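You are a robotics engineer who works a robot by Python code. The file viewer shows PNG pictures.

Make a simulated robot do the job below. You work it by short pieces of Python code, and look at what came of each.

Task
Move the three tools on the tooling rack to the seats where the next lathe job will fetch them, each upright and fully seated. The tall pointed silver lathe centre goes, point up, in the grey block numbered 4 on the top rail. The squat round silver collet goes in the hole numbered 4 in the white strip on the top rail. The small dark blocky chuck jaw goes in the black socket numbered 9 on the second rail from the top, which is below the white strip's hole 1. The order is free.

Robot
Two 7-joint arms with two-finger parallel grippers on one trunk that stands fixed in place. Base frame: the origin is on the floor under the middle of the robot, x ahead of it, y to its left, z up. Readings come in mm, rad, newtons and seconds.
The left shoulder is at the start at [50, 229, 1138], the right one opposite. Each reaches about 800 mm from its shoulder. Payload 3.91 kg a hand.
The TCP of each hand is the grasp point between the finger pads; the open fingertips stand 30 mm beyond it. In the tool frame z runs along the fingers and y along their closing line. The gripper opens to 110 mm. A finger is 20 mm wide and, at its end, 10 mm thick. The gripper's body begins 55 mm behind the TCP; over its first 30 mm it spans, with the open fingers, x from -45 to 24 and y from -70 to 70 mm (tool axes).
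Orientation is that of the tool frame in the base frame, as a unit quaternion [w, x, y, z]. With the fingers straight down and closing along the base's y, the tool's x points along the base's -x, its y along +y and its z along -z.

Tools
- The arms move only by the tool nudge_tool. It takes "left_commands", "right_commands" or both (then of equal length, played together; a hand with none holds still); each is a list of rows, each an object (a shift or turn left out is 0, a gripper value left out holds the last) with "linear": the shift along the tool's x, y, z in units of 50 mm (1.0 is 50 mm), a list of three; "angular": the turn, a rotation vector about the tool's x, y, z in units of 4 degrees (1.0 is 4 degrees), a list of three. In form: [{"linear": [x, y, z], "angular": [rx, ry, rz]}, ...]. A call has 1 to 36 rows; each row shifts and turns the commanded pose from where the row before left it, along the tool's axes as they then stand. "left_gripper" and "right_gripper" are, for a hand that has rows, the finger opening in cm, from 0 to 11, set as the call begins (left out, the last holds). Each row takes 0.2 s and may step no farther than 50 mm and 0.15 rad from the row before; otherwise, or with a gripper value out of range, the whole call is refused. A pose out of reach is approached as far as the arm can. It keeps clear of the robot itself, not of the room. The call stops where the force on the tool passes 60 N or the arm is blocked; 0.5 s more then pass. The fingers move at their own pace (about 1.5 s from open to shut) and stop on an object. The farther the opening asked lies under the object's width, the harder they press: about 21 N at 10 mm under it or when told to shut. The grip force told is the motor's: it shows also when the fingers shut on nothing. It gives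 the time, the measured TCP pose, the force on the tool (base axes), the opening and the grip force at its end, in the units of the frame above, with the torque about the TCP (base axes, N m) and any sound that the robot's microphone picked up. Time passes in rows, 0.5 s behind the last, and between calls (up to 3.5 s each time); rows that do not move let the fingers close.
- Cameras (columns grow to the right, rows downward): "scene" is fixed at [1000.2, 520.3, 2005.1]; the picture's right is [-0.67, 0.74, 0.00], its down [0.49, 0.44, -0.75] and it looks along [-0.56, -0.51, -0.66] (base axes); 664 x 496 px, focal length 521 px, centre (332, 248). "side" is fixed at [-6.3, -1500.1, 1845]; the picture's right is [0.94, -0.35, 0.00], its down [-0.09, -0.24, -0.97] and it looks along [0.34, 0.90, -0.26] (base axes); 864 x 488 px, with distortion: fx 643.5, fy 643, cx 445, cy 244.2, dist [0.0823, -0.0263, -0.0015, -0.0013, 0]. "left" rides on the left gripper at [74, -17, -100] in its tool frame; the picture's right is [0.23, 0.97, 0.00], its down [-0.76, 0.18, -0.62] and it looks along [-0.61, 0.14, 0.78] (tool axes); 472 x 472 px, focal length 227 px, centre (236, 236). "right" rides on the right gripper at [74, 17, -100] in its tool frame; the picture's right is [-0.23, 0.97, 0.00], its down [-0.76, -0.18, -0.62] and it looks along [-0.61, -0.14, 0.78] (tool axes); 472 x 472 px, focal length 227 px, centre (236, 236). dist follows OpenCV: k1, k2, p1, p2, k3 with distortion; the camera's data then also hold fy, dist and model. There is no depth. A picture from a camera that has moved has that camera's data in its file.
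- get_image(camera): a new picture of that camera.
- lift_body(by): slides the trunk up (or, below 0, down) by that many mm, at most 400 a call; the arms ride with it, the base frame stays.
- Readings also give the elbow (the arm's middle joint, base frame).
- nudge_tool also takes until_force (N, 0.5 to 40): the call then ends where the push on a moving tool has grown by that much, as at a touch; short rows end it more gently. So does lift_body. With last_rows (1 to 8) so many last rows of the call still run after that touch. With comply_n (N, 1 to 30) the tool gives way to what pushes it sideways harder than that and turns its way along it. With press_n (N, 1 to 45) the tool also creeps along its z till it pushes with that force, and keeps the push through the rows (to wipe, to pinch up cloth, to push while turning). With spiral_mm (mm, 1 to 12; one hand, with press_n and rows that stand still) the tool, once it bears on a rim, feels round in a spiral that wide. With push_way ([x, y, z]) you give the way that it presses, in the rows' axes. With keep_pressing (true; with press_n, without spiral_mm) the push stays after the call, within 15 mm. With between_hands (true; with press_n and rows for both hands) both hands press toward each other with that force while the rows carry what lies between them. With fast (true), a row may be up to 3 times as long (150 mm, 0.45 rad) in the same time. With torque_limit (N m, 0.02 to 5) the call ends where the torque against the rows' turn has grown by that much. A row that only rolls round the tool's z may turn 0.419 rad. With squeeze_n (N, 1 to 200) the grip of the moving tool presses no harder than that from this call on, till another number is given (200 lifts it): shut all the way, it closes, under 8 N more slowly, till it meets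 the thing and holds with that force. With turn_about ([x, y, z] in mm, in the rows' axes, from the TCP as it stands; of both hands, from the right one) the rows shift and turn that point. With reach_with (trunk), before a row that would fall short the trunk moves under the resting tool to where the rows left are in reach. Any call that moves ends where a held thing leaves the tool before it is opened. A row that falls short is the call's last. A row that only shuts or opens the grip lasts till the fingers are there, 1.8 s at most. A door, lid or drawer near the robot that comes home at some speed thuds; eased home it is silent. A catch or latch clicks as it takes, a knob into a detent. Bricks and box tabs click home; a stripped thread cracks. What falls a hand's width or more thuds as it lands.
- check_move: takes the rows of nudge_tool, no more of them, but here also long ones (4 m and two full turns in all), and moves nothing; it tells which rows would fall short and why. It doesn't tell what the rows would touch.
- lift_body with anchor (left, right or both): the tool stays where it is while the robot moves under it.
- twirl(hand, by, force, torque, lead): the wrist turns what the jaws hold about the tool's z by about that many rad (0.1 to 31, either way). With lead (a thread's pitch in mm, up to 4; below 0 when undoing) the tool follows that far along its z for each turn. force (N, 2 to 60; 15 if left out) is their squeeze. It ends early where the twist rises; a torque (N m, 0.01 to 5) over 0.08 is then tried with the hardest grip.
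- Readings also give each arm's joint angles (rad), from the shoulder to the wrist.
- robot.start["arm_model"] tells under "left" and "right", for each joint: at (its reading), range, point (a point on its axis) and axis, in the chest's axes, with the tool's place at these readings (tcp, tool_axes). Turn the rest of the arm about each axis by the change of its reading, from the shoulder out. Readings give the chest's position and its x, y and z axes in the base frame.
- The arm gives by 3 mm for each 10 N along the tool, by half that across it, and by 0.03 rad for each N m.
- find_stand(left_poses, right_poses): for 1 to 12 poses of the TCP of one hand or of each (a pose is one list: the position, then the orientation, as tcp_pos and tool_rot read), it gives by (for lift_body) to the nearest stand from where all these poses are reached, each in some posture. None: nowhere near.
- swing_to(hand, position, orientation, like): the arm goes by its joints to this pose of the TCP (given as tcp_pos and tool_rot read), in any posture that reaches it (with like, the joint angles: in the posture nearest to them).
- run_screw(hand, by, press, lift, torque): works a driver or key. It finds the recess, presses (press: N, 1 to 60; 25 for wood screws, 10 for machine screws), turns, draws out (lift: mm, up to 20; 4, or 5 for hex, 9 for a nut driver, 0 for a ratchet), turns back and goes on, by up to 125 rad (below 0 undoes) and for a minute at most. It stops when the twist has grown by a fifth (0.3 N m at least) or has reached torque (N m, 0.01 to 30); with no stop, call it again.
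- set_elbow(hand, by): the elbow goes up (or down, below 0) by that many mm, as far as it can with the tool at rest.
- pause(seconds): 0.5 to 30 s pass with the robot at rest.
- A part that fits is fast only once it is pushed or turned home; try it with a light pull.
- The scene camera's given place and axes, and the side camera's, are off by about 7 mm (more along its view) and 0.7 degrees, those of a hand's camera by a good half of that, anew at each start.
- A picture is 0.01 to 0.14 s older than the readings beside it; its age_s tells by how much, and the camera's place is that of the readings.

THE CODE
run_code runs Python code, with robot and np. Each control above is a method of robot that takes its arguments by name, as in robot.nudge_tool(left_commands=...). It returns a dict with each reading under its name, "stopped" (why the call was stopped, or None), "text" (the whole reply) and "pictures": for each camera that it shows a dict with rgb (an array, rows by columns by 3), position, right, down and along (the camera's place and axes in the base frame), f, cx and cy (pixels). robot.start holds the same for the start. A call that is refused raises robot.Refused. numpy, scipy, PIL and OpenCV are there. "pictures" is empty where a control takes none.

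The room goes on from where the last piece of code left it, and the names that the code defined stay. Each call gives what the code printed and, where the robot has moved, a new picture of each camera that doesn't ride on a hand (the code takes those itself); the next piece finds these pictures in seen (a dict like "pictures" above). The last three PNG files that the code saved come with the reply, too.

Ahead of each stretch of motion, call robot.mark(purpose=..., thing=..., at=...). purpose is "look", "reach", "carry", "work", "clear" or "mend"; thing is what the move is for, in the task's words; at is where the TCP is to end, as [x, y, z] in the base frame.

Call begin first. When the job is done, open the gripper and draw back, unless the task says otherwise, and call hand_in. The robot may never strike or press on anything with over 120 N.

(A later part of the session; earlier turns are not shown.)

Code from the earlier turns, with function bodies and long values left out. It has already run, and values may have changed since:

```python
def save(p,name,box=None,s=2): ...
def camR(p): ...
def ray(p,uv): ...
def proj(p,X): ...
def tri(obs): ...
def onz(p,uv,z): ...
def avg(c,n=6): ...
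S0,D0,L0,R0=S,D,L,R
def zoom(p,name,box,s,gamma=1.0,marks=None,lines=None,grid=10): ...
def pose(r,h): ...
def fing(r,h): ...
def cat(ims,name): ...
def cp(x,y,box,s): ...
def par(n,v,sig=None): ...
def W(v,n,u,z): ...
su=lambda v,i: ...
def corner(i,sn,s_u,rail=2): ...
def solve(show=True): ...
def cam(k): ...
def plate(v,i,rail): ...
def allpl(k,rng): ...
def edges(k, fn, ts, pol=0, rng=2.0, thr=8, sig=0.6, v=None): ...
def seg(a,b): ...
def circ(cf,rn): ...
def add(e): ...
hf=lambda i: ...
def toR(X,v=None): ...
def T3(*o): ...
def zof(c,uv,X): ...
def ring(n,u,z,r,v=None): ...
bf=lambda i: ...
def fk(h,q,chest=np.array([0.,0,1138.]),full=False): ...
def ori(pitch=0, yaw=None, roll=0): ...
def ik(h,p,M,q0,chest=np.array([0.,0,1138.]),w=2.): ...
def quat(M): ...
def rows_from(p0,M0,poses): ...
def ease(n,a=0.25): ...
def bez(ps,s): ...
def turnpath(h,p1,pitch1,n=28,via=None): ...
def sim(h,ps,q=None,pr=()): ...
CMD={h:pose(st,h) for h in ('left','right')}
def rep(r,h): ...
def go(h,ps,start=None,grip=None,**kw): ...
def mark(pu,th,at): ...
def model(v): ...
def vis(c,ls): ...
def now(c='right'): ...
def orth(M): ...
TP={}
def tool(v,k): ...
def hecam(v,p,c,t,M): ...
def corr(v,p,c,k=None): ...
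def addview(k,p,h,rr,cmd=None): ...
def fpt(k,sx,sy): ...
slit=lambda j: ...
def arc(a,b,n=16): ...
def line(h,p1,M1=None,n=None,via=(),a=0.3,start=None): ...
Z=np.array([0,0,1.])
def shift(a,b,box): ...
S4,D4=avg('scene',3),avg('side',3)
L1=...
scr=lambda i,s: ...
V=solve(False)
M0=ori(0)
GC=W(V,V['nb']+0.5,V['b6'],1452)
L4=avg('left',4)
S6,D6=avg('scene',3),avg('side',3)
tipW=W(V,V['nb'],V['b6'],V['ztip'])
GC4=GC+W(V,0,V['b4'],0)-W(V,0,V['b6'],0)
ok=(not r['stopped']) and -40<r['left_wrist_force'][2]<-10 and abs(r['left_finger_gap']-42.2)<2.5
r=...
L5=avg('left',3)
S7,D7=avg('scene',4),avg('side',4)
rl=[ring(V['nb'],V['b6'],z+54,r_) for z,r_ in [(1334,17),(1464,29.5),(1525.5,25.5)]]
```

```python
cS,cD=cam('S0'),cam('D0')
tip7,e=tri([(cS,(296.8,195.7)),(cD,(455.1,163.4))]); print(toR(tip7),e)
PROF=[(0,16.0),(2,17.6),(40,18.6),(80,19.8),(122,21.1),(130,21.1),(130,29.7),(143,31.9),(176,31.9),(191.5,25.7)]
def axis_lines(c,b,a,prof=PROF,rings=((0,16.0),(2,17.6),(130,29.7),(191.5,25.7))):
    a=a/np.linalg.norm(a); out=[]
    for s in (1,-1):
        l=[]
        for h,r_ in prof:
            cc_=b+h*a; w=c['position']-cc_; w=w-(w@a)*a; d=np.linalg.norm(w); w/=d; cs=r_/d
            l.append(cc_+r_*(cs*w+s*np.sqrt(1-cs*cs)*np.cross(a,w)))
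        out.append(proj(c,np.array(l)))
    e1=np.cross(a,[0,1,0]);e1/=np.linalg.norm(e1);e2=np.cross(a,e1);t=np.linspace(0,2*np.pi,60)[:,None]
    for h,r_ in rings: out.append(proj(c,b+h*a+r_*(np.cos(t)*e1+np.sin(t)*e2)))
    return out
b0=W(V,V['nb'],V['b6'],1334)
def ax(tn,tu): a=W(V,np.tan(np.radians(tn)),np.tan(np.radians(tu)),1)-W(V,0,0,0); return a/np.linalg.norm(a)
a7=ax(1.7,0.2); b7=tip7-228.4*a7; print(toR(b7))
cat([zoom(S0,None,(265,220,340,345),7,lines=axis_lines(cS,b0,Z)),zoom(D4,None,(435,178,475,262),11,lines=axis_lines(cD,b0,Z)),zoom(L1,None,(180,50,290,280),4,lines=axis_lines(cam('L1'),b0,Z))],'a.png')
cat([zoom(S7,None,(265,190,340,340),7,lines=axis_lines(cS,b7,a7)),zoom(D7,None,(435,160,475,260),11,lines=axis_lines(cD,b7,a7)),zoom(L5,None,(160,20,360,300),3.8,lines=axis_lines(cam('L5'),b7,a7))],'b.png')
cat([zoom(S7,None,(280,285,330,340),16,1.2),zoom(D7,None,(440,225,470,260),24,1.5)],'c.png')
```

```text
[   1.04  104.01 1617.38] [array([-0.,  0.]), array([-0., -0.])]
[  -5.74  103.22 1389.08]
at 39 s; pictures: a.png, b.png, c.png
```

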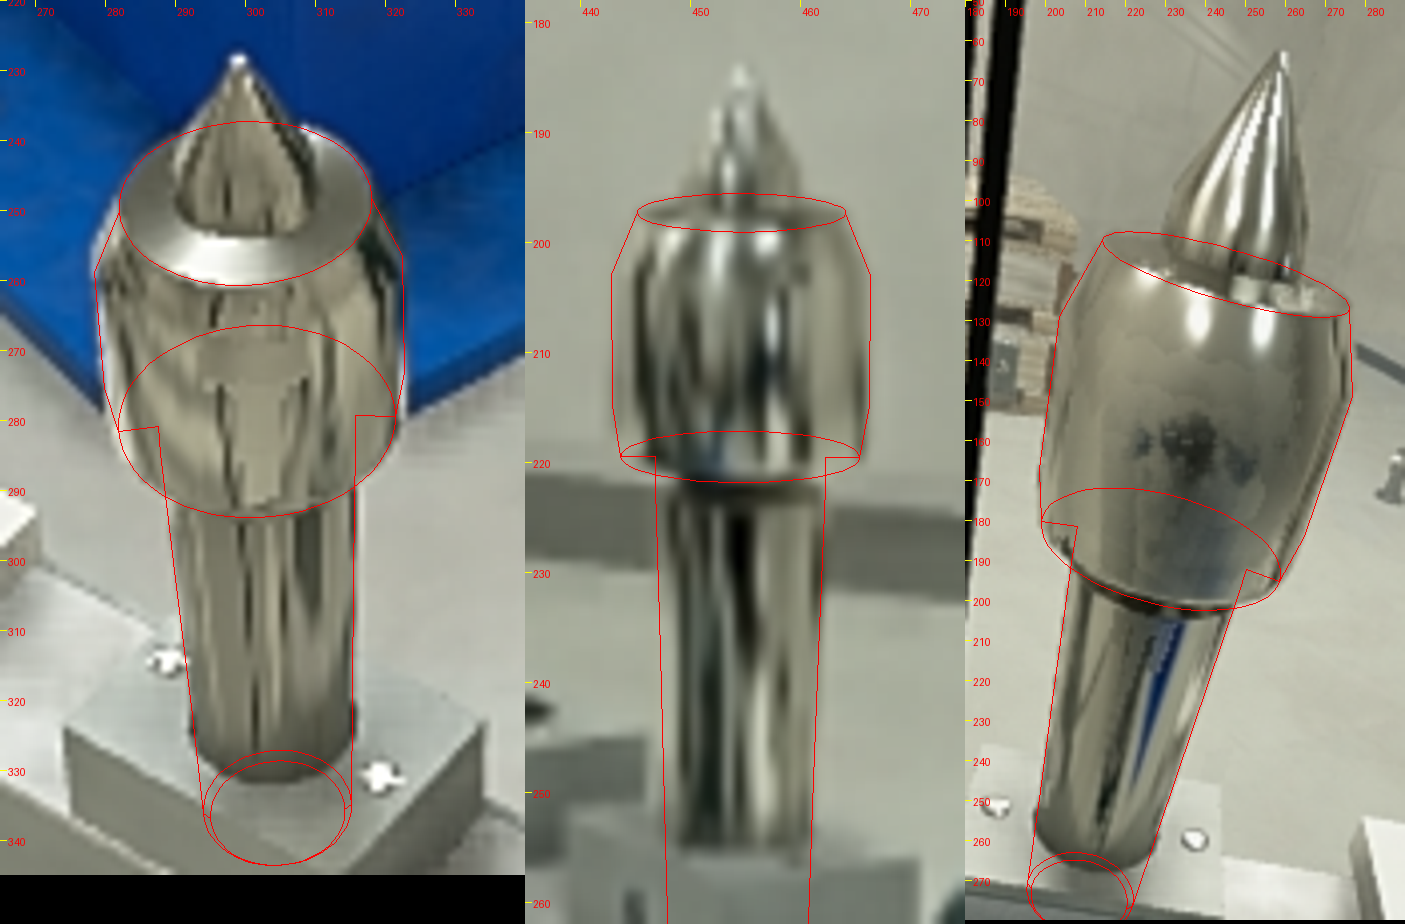

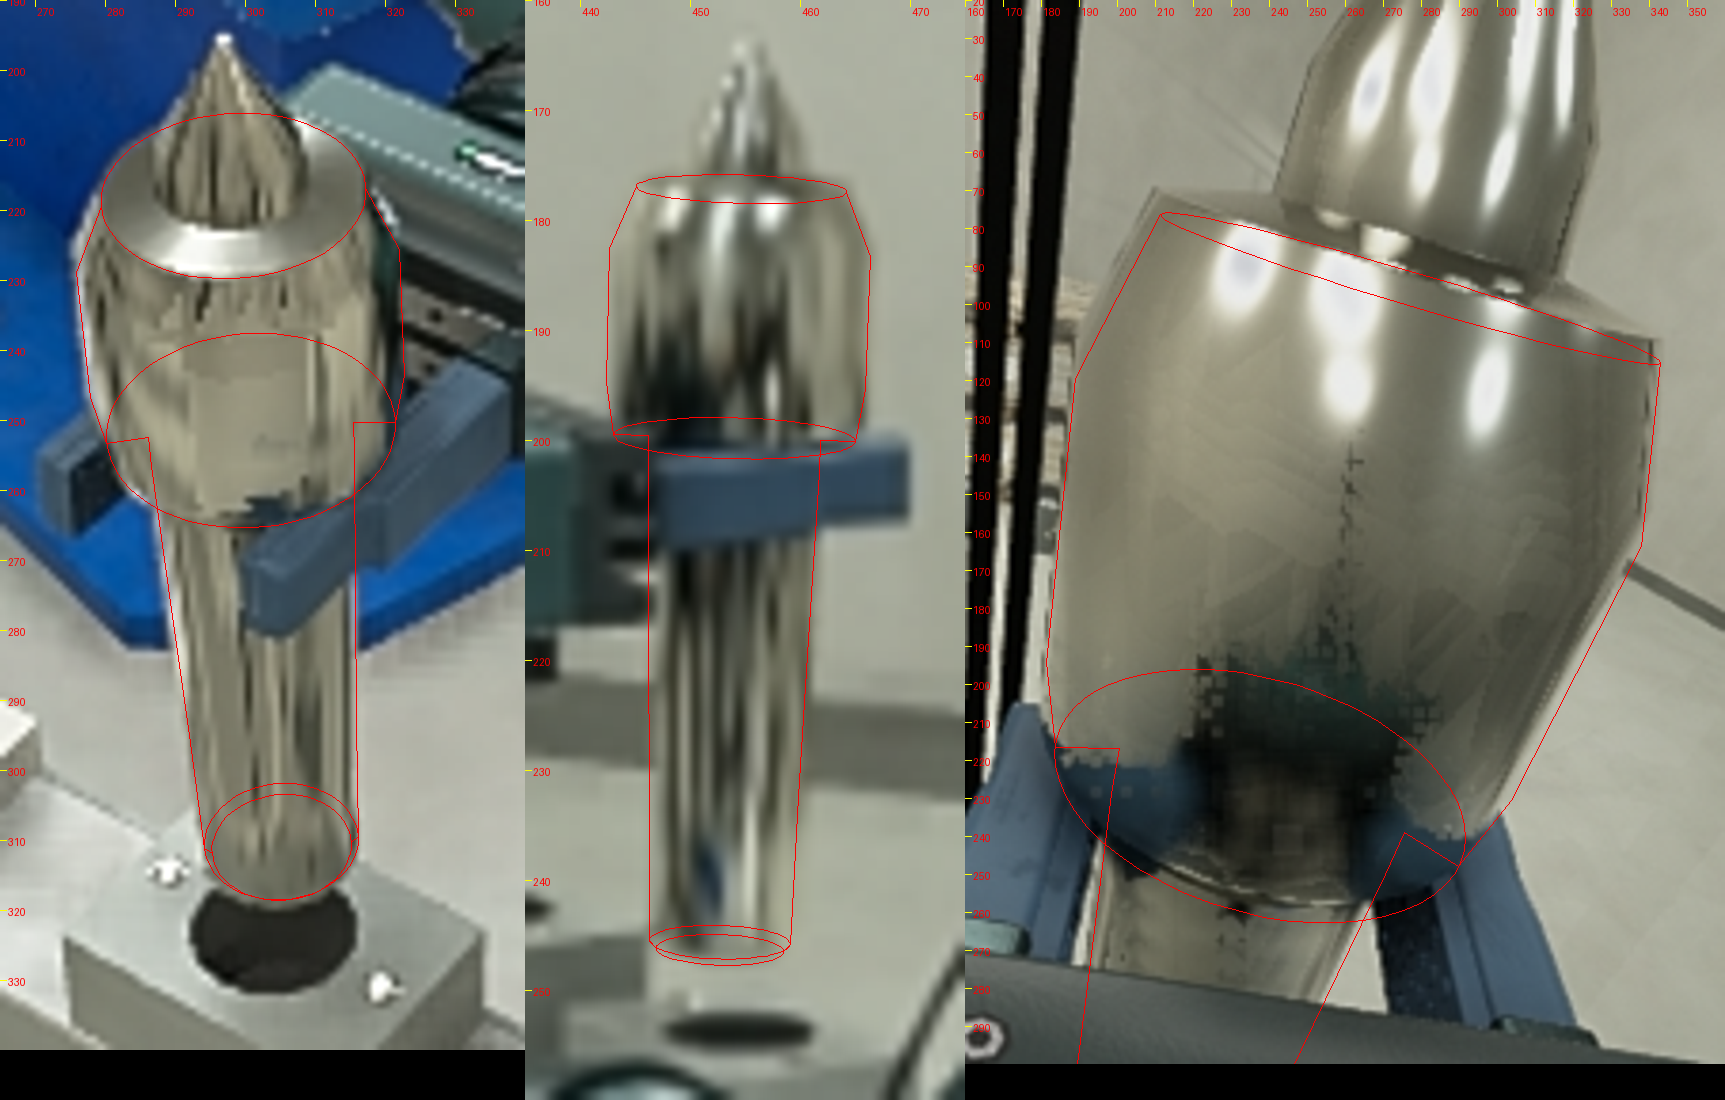

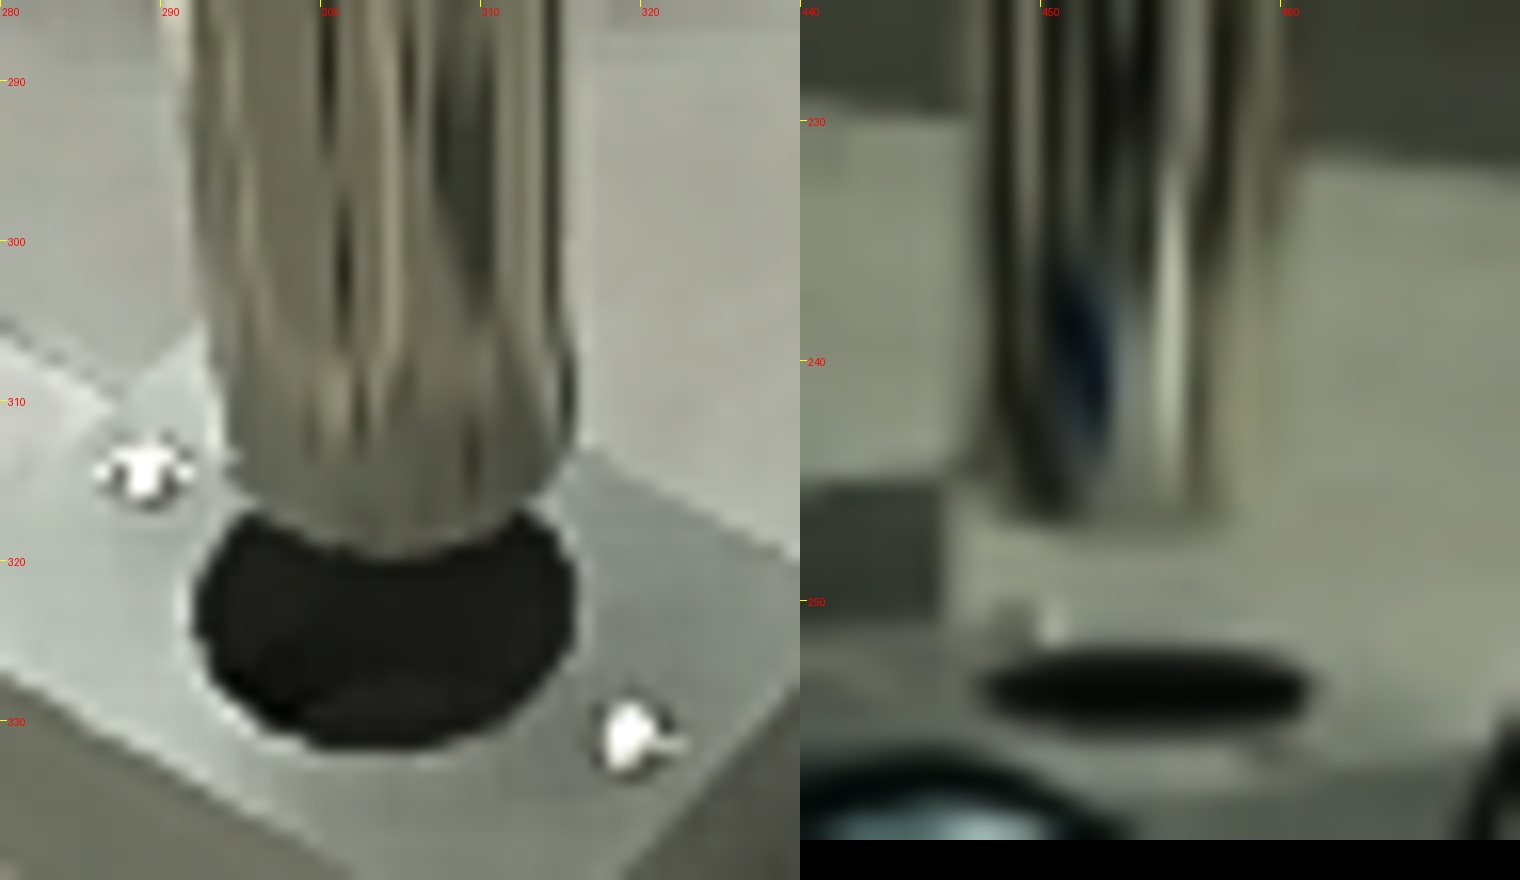

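```python
M1=ori(-1.4)
def dW(n,u,z): return W(V,n,u,z)-W(V,0,0,0)
p1=CMD['left'][0]+dW(2.0,V['b4']-103.9,-8)
mark('carry','lathe centre',p1-47*Z)
r=go('left',line('left',p1,M1,n=15,via=[p1+8*Z-dW(0,70,0)]))
L6=avg('left',3); addview('L6',L6,'left',r,None)
S8,D8=avg('scene',4),avg('side',4)
print(shift(L5,L6,(200,50,345,125)))
b8=W(V,V['nb'],V['b4'],1381); a8=Z
print(proj(cS,b8+228.4*Z),proj(cD,b8+228.4*Z))
cat([zoom(S8,None,(440,270,560,440),6,lines=axis_lines(cS,b8,a8),marks=proj(cS,b8+228.4*Z)),zoom(D8,None,(385,145,435,245),10,lines=axis_lines(cD,b8,a8),marks=proj(cD,b8+228.4*Z))],'a.png')
cat([zoom(S8,None,(440,270,560,440),6),zoom(D8,None,(385,145,435,245),10)],'b.png')
```

```text
t 43.0 stopped None | rack [   2.99  391.82 1504.9 ] err [-0.07  0.42  0.9 ] roterr deg [-0.31  0.65  0.08]
  F [-0.7, -0.5, -23.4] T [-0.01, -0.01, 0.02] gap 42.2 grip 21.4 q [2.571, 0.855, -1.876, 1.26, 1.194, -0.834, -2.466] chest [3.0, 1.7, 1137.9]
   {"left joints allow a turn about the tool's z of": [0.524, -5.76]}
(array([1, 0]), 0.9533711075782776)
[506.29 288.83] [408.68 155.  ]
at 43 s; pictures: scene, side, a.png, b.png
```

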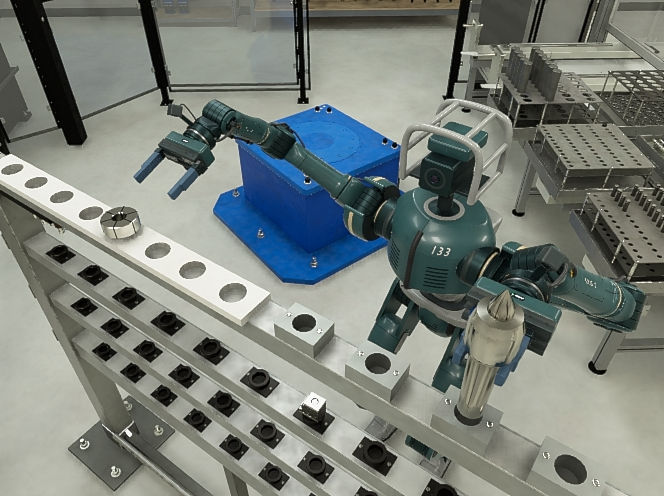

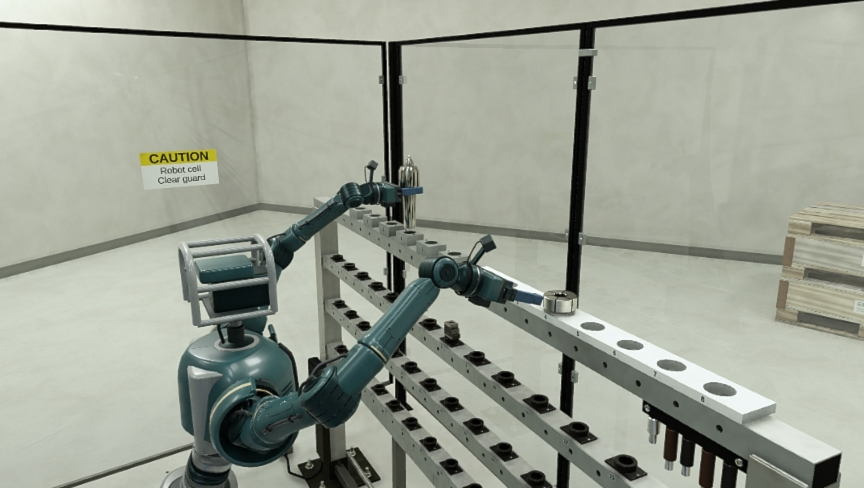

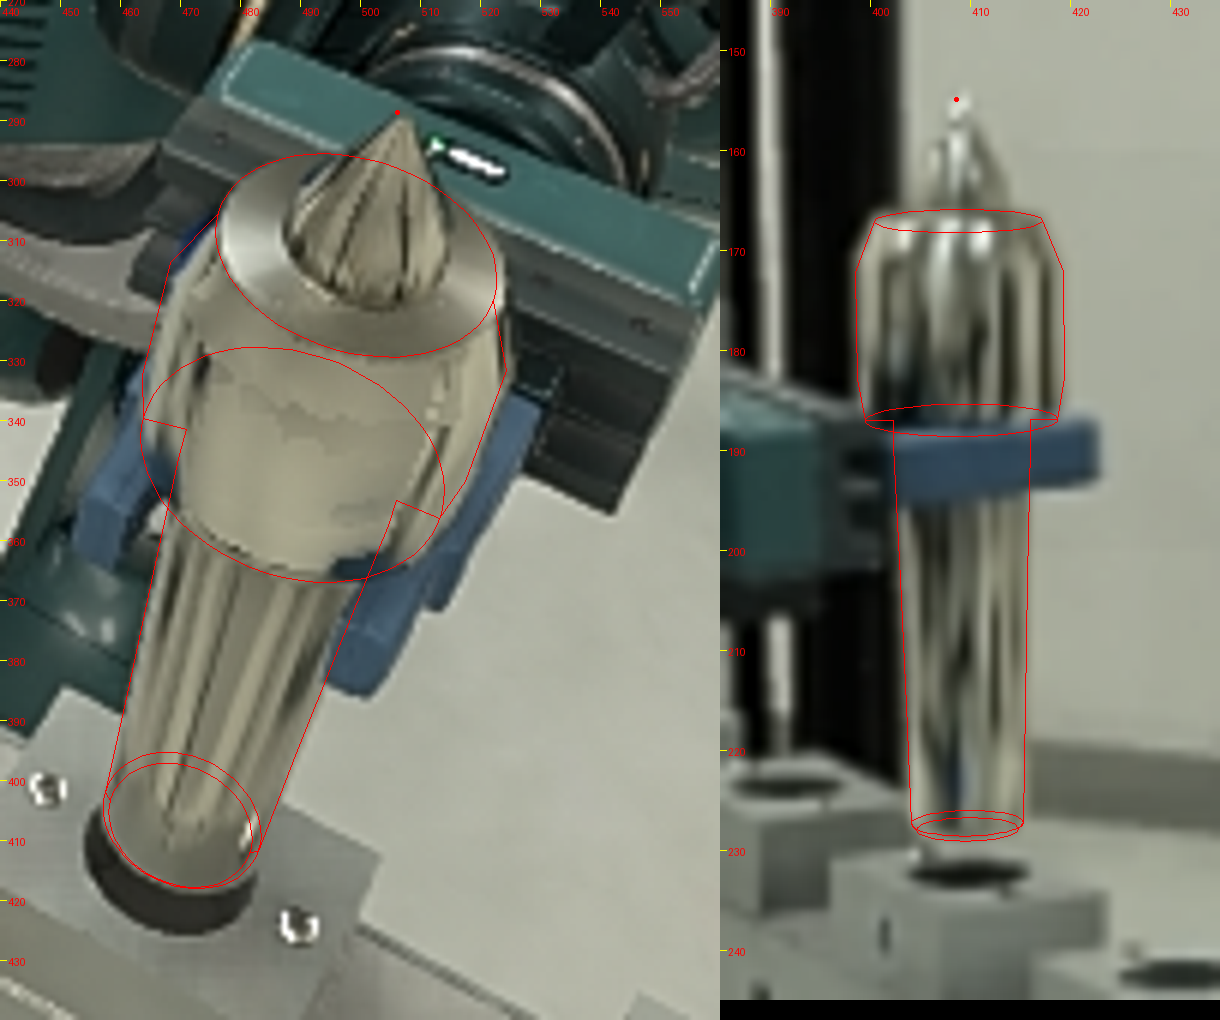

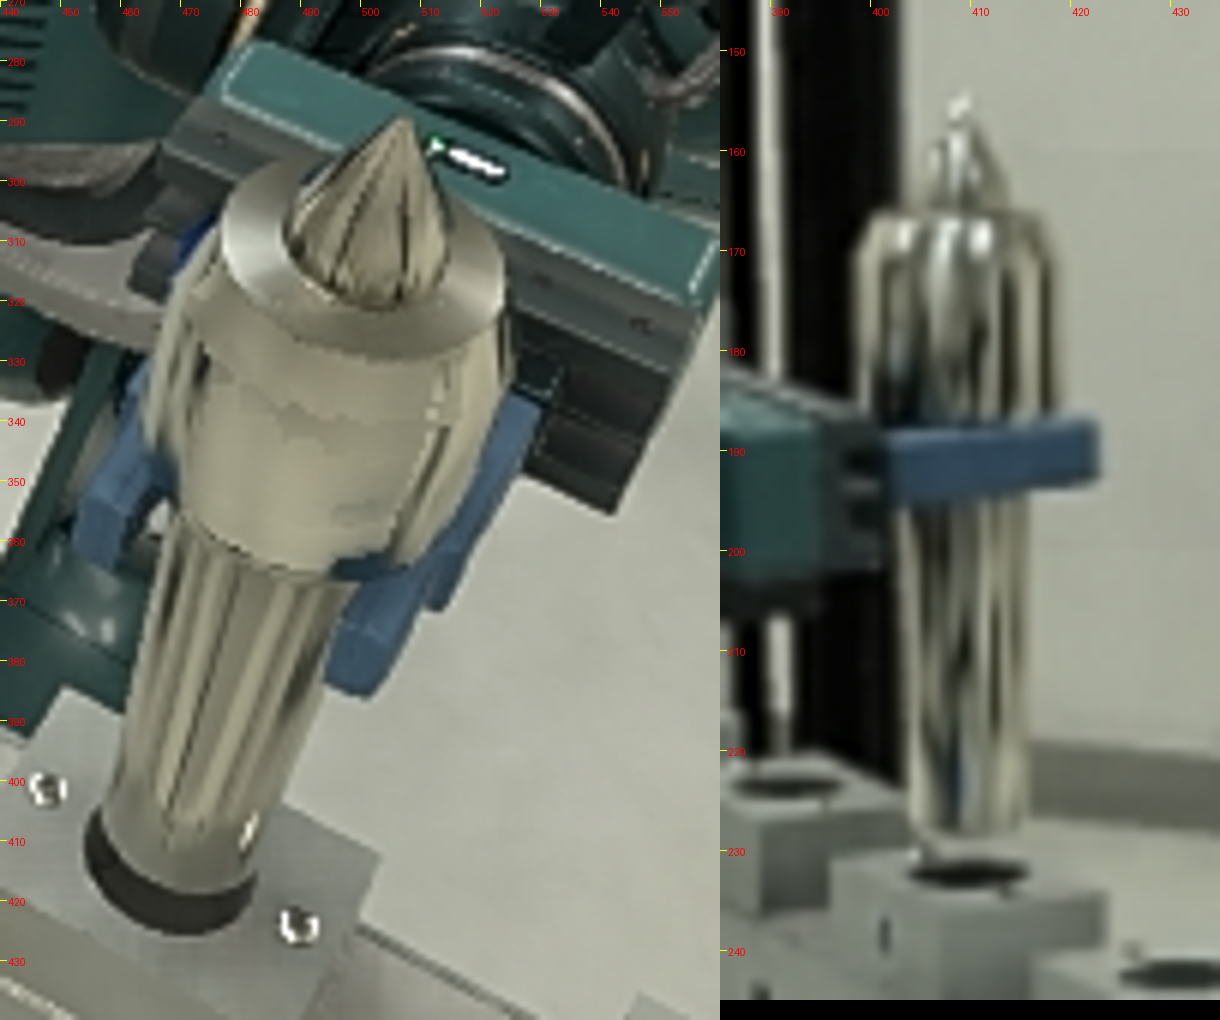

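```python
p0=CMD['left'][0]+dW(-0.5,-0.2,0)
ps=[(p0-k*Z,M1) for k in (4,9,14,19,24,29,34,39,43,46,48.5,50.5,52)]
mark('carry','lathe centre',ps[-1][0])
r=go('left',ps,until_force=22)
L7=avg('left',3)
S9,D9=avg('scene',4),avg('side',4)
print(shift(L5,L7,(200,50,345,125)))
b9=W(V,V['nb'],V['b4'],1334)
cat([zoom(S9,None,(430,290,550,450),6,lines=axis_lines(cS,b9,Z),marks=proj(cS,b9+228.4*Z)),zoom(D9,None,(385,155,435,255),10,lines=axis_lines(cD,b9,Z),marks=proj(cD,b9+228.4*Z))],'a.png')
```

```text
t 45.8 stopped None | rack [  -1.12  390.58 1455.1 ] err [-3.51 -1.11  3.1 ] roterr deg [ 0.05  0.19 -0.08]
  F [1.6, 1.1, -17.7] T [0.06, -0.18, 0.0] gap 42.2 grip 20.9 q [2.532, 0.97, -1.892, 1.461, 1.035, -0.822, -2.311] chest [2.7, 1.7, 1138.0]
   {"left joints allow a turn about the tool's z of": [0.873, -5.585]}
(array([1, 1]), 0.945419430732727)
at 46 s; pictures: scene, side, a.png
```

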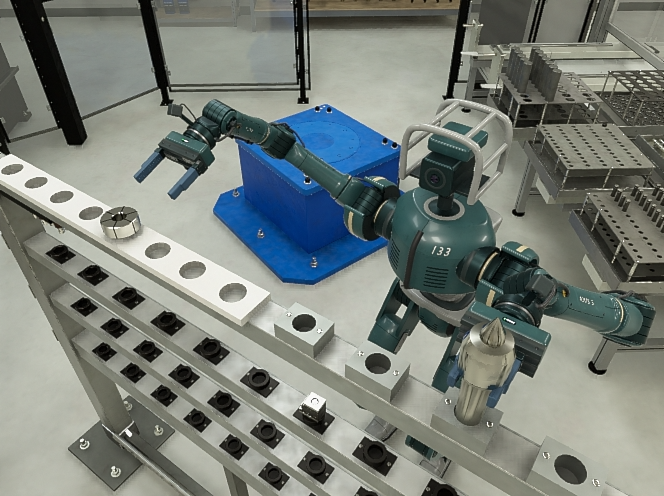

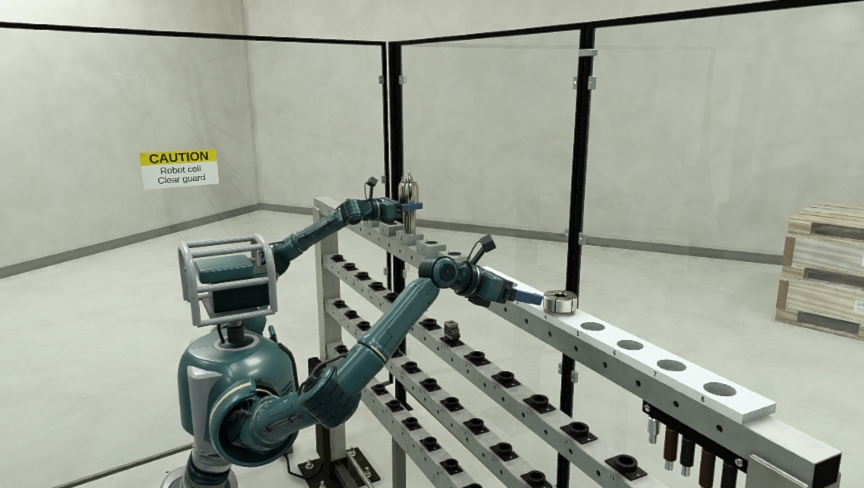

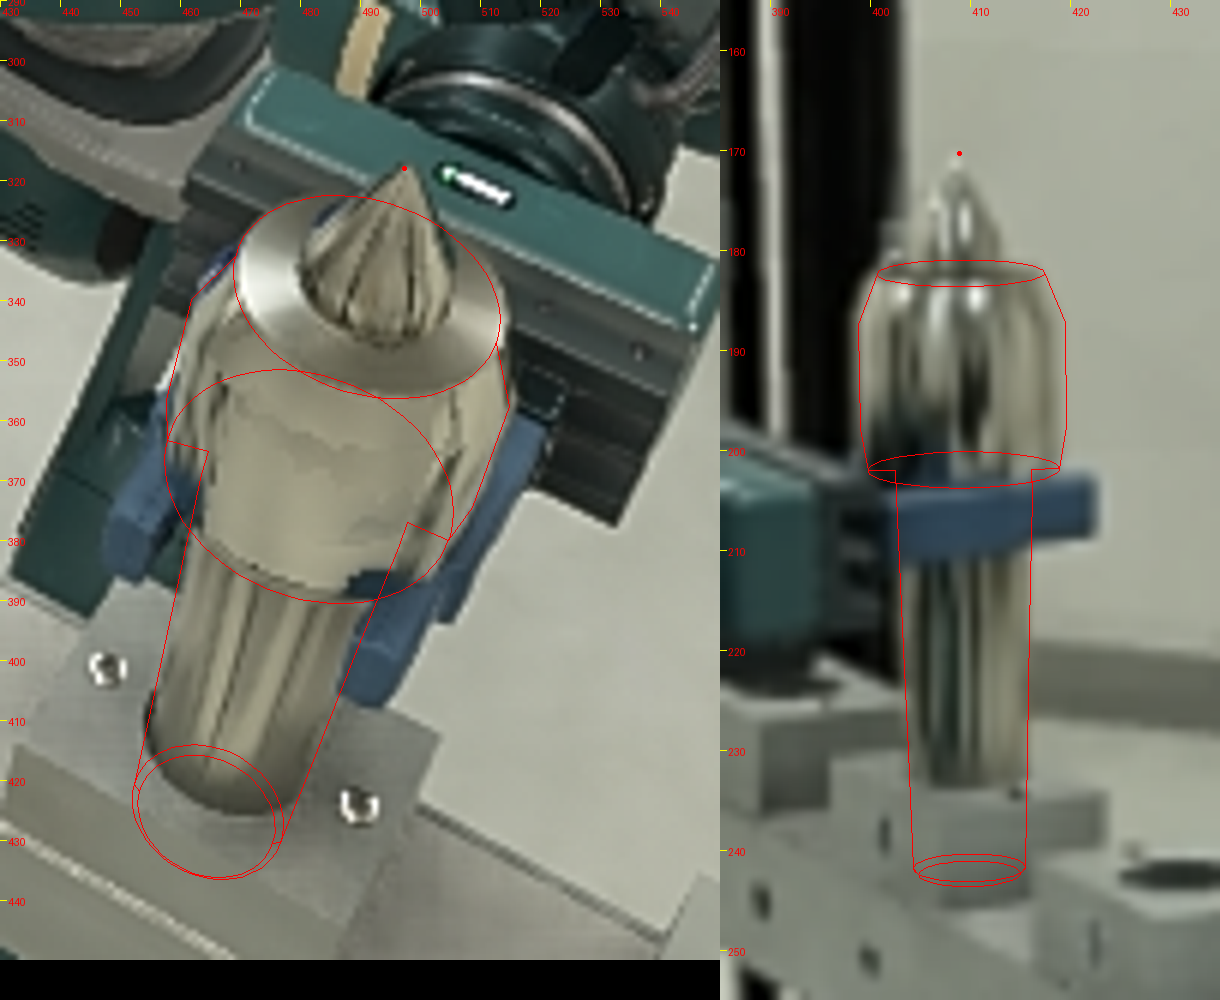

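```python
p0=CMD['left'][0]
ps=[(p0+dW(0.5*k,0,-k),M1) for k in (1.5,3,4.5)]
mark('carry','lathe centre',ps[-1][0])
r=go('left',ps)
back=W(V,-105,V['b4'],1446)
mark('clear','lathe centre',back)
r=go('left',[CMD['left']],grip=8.2)
if r['left_finger_gap']>78 and np.linalg.norm(r['left_wrist_force'])<4:
    r=go('left',line('left',back,M0,n=6))
L8=avg('left',3); addview('L8',L8,'left',r,None)
S9,D9=avg('scene',4),avg('side',4)
cat([zoom(S9,None,(430,290,550,450),6,lines=axis_lines(cS,b9,Z),marks=proj(cS,b9+228.4*Z)),zoom(D9,None,(385,155,435,255),10,lines=axis_lines(cD,b9,Z),marks=proj(cD,b9+228.4*Z))],'a.png')
zoom(L8,'b.png',(0,0,472,472),2.4,lines=axis_lines(cam('L8'),b9,Z),grid=20)
cat([zoom(D9,None,(435,312,470,352),20,0.6),zoom(S9,None,(290,385,340,440),14,0.6)],'c.png')
```

```text
t 46.7 stopped None | rack [  -1.29  390.1  1455.1 ] err [-5.84 -1.92  7.6 ] roterr deg [ 0.15 -0.05  0.01]
  F [0.3, 1.9, -5.5] T [0.1, 0.08, 0.03] gap 42.2 grip 21.2 q [2.529, 0.97, -1.89, 1.459, 1.033, -0.819, -2.314] chest [-0.1, -0.1, 1138.8]
   {"left joints allow a turn about the tool's z of": [0.873, -5.585]}
t 50.1 stopped None | rack [   4.74  391.37 1451.  ] err [-0.04  0.18  3.5 ] roterr deg [-0.19  0.17  0.  ]
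  F [0.4, -0.5, 0.2] T [0.0, 0.04, 0.01] gap 81.9 grip 0.0 q [2.512, 0.97, -1.887, 1.449, 1.03, -0.805, -2.311] chest [0.5, 0.8, 1138.4]
   {'left_mean force': [0.1, -0.67, -4.15], 'right_mean force': [-0.1, 0.21, 0.11], "left joints allow a turn about the tool's z of": [0.698, -6.283]}
t 51.7 stopped None | rack [-106.34  392.08 1445.9 ] err [-1.51  1.06 -0.1 ] roterr deg [0.08 0.09 0.  ]
  F [-0.4, -0.4, 0.4] T [0.0, 0.0, 0.01] gap 81.9 grip 0.0 q [2.669, 1.176, -1.798, 1.82, 1.068, -1.093, -2.304] chest [0.5, 0.8, 1138.4]
   {"left joints allow a turn about the tool's z of": [0.698, -5.411]}
at 52 s; pictures: scene, side, a.png, b.png, c.png
```

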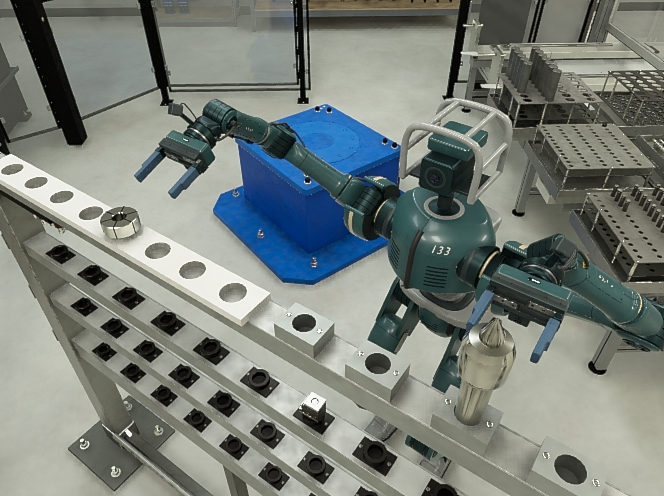

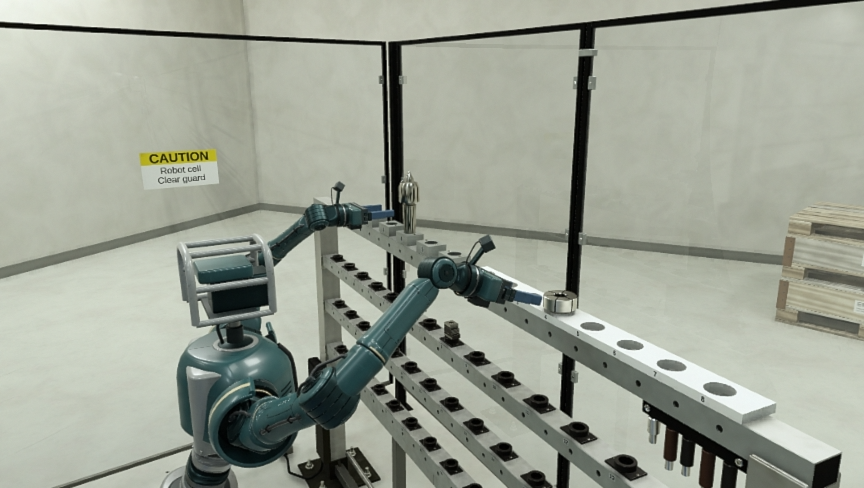

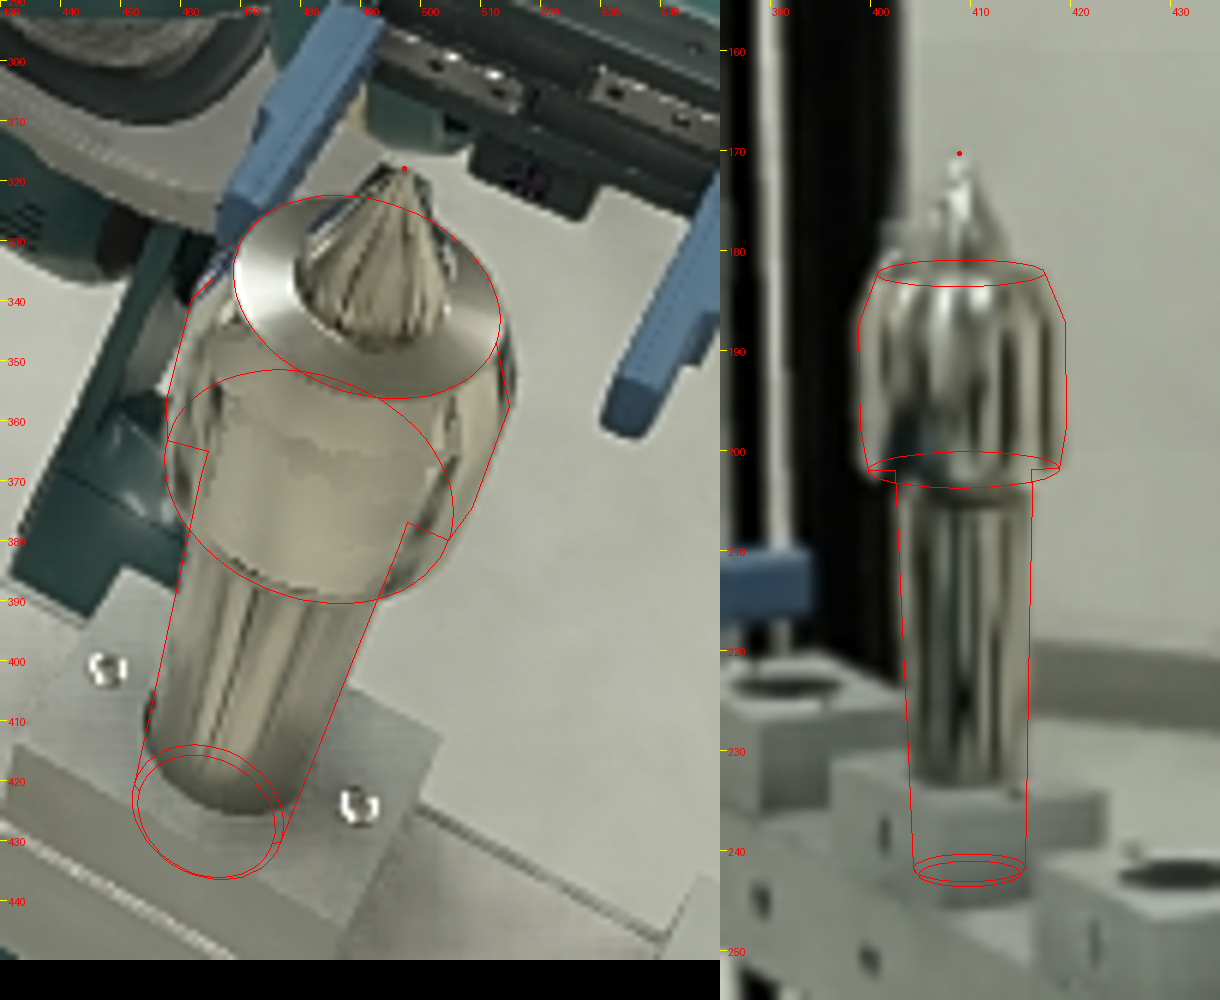

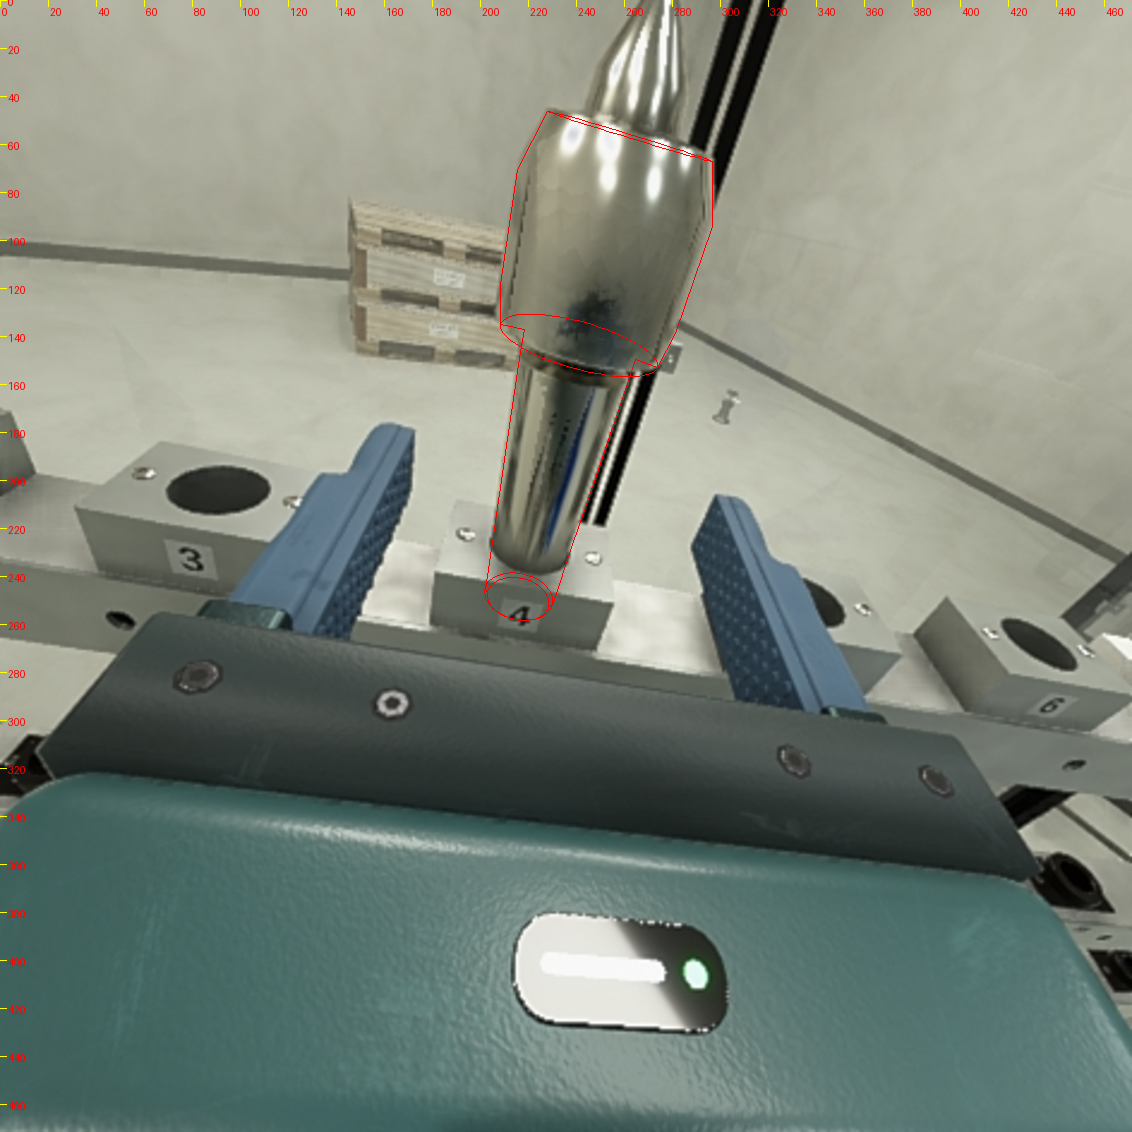

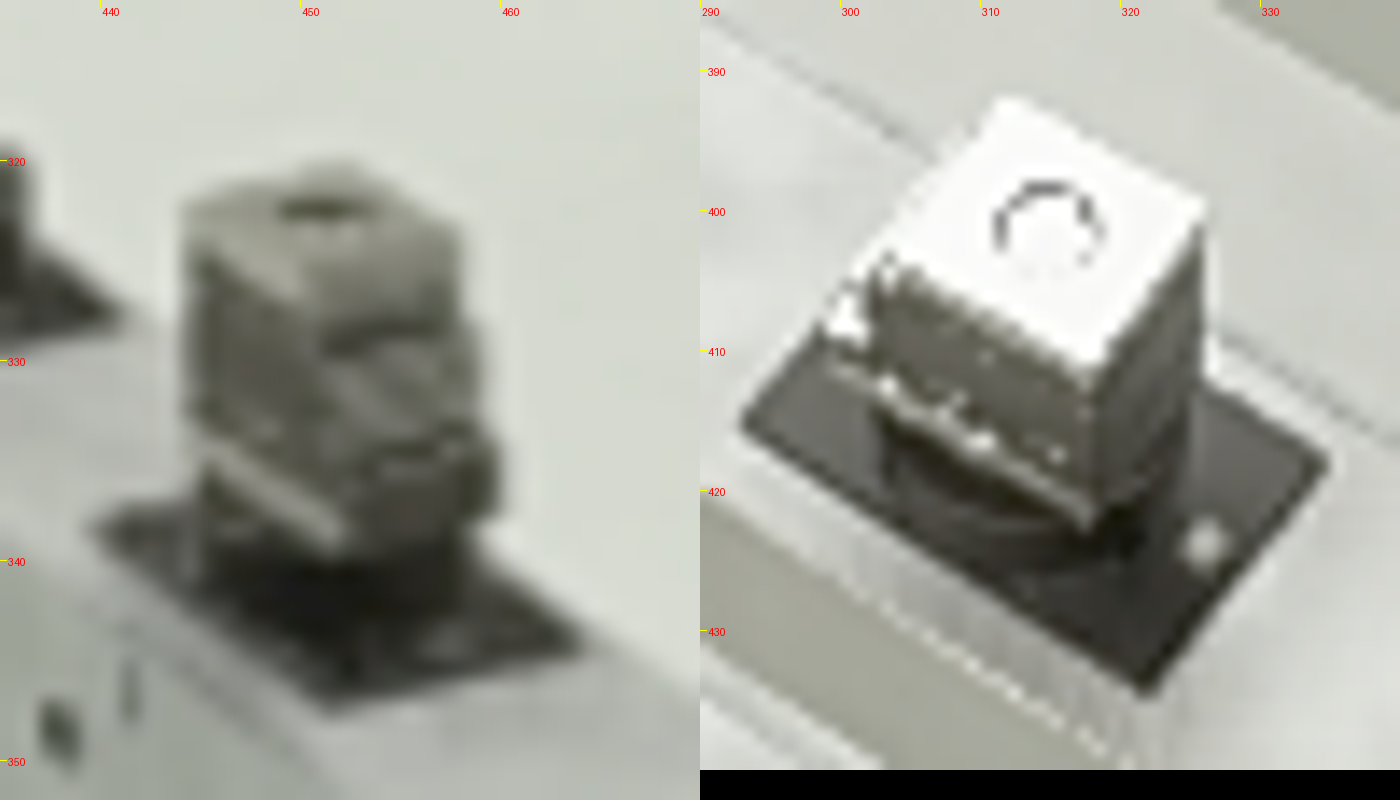

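```python
u8,u9=su(V,8),su(V,9); print(u8,u9)
pj=W(V,-75,u8,1131)
ps=line('left',pj,M0,n=16,via=[W(V,-110,u8+90,1215)],a=0.25)
print(max(np.linalg.norm(x['linear']) for x in rows_from(*CMD['left'],ps)))
ck=robot.check_move(left_commands=rows_from(*CMD['left'],ps+[(W(V,*a),M0) for a in [(-3,u8,1130),(-3,u8,1165),(-3,u9,1165),(-3,u9,1128),(-120,u9,1135)]])); print(ck['text'])
if 'every row is in reach' in ck['text']:
    mark('reach','chuck jaw',pj)
    r=go('left',ps,grip=7.2)
    L9=avg('left',5); addview('L9',L9,'left',r,CMD['left'])
    zoom(L9,'a.png',(0,0,472,472),2.4,0.8,lines=vis(cam('L9'),[plate(V,i,2) for i in range(7,11)]+[ring(0,su(V,i),1115,r_) for i in (7,9) for r_ in (14.7,21)]),grid=20)
    zoom(L9,'b.png',(185,105,305,235),9,0.55)
```

```text
116.23292599014135 -22.95807146299547
0.8650571455593725
every row is in reach
t 55.2 stopped None | rack [ -75.2   115.83 1131.2 ] err [-0.14 -0.43  0.2 ] roterr deg [ 0.09 -0.08  0.  ]
  F [0.4, -0.2, -0.1] T [0.02, 0.03, 0.02] gap 72.0 grip 0.0 q [1.963, 0.48, -2.012, 2.089, 0.218, -1.632, -1.189] chest [0.5, 0.6, 1138.5]
   {"left joints allow a turn about the tool's z of": [2.443, -5.76]}
at 55 s; pictures: scene, side, a.png, b.png
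```

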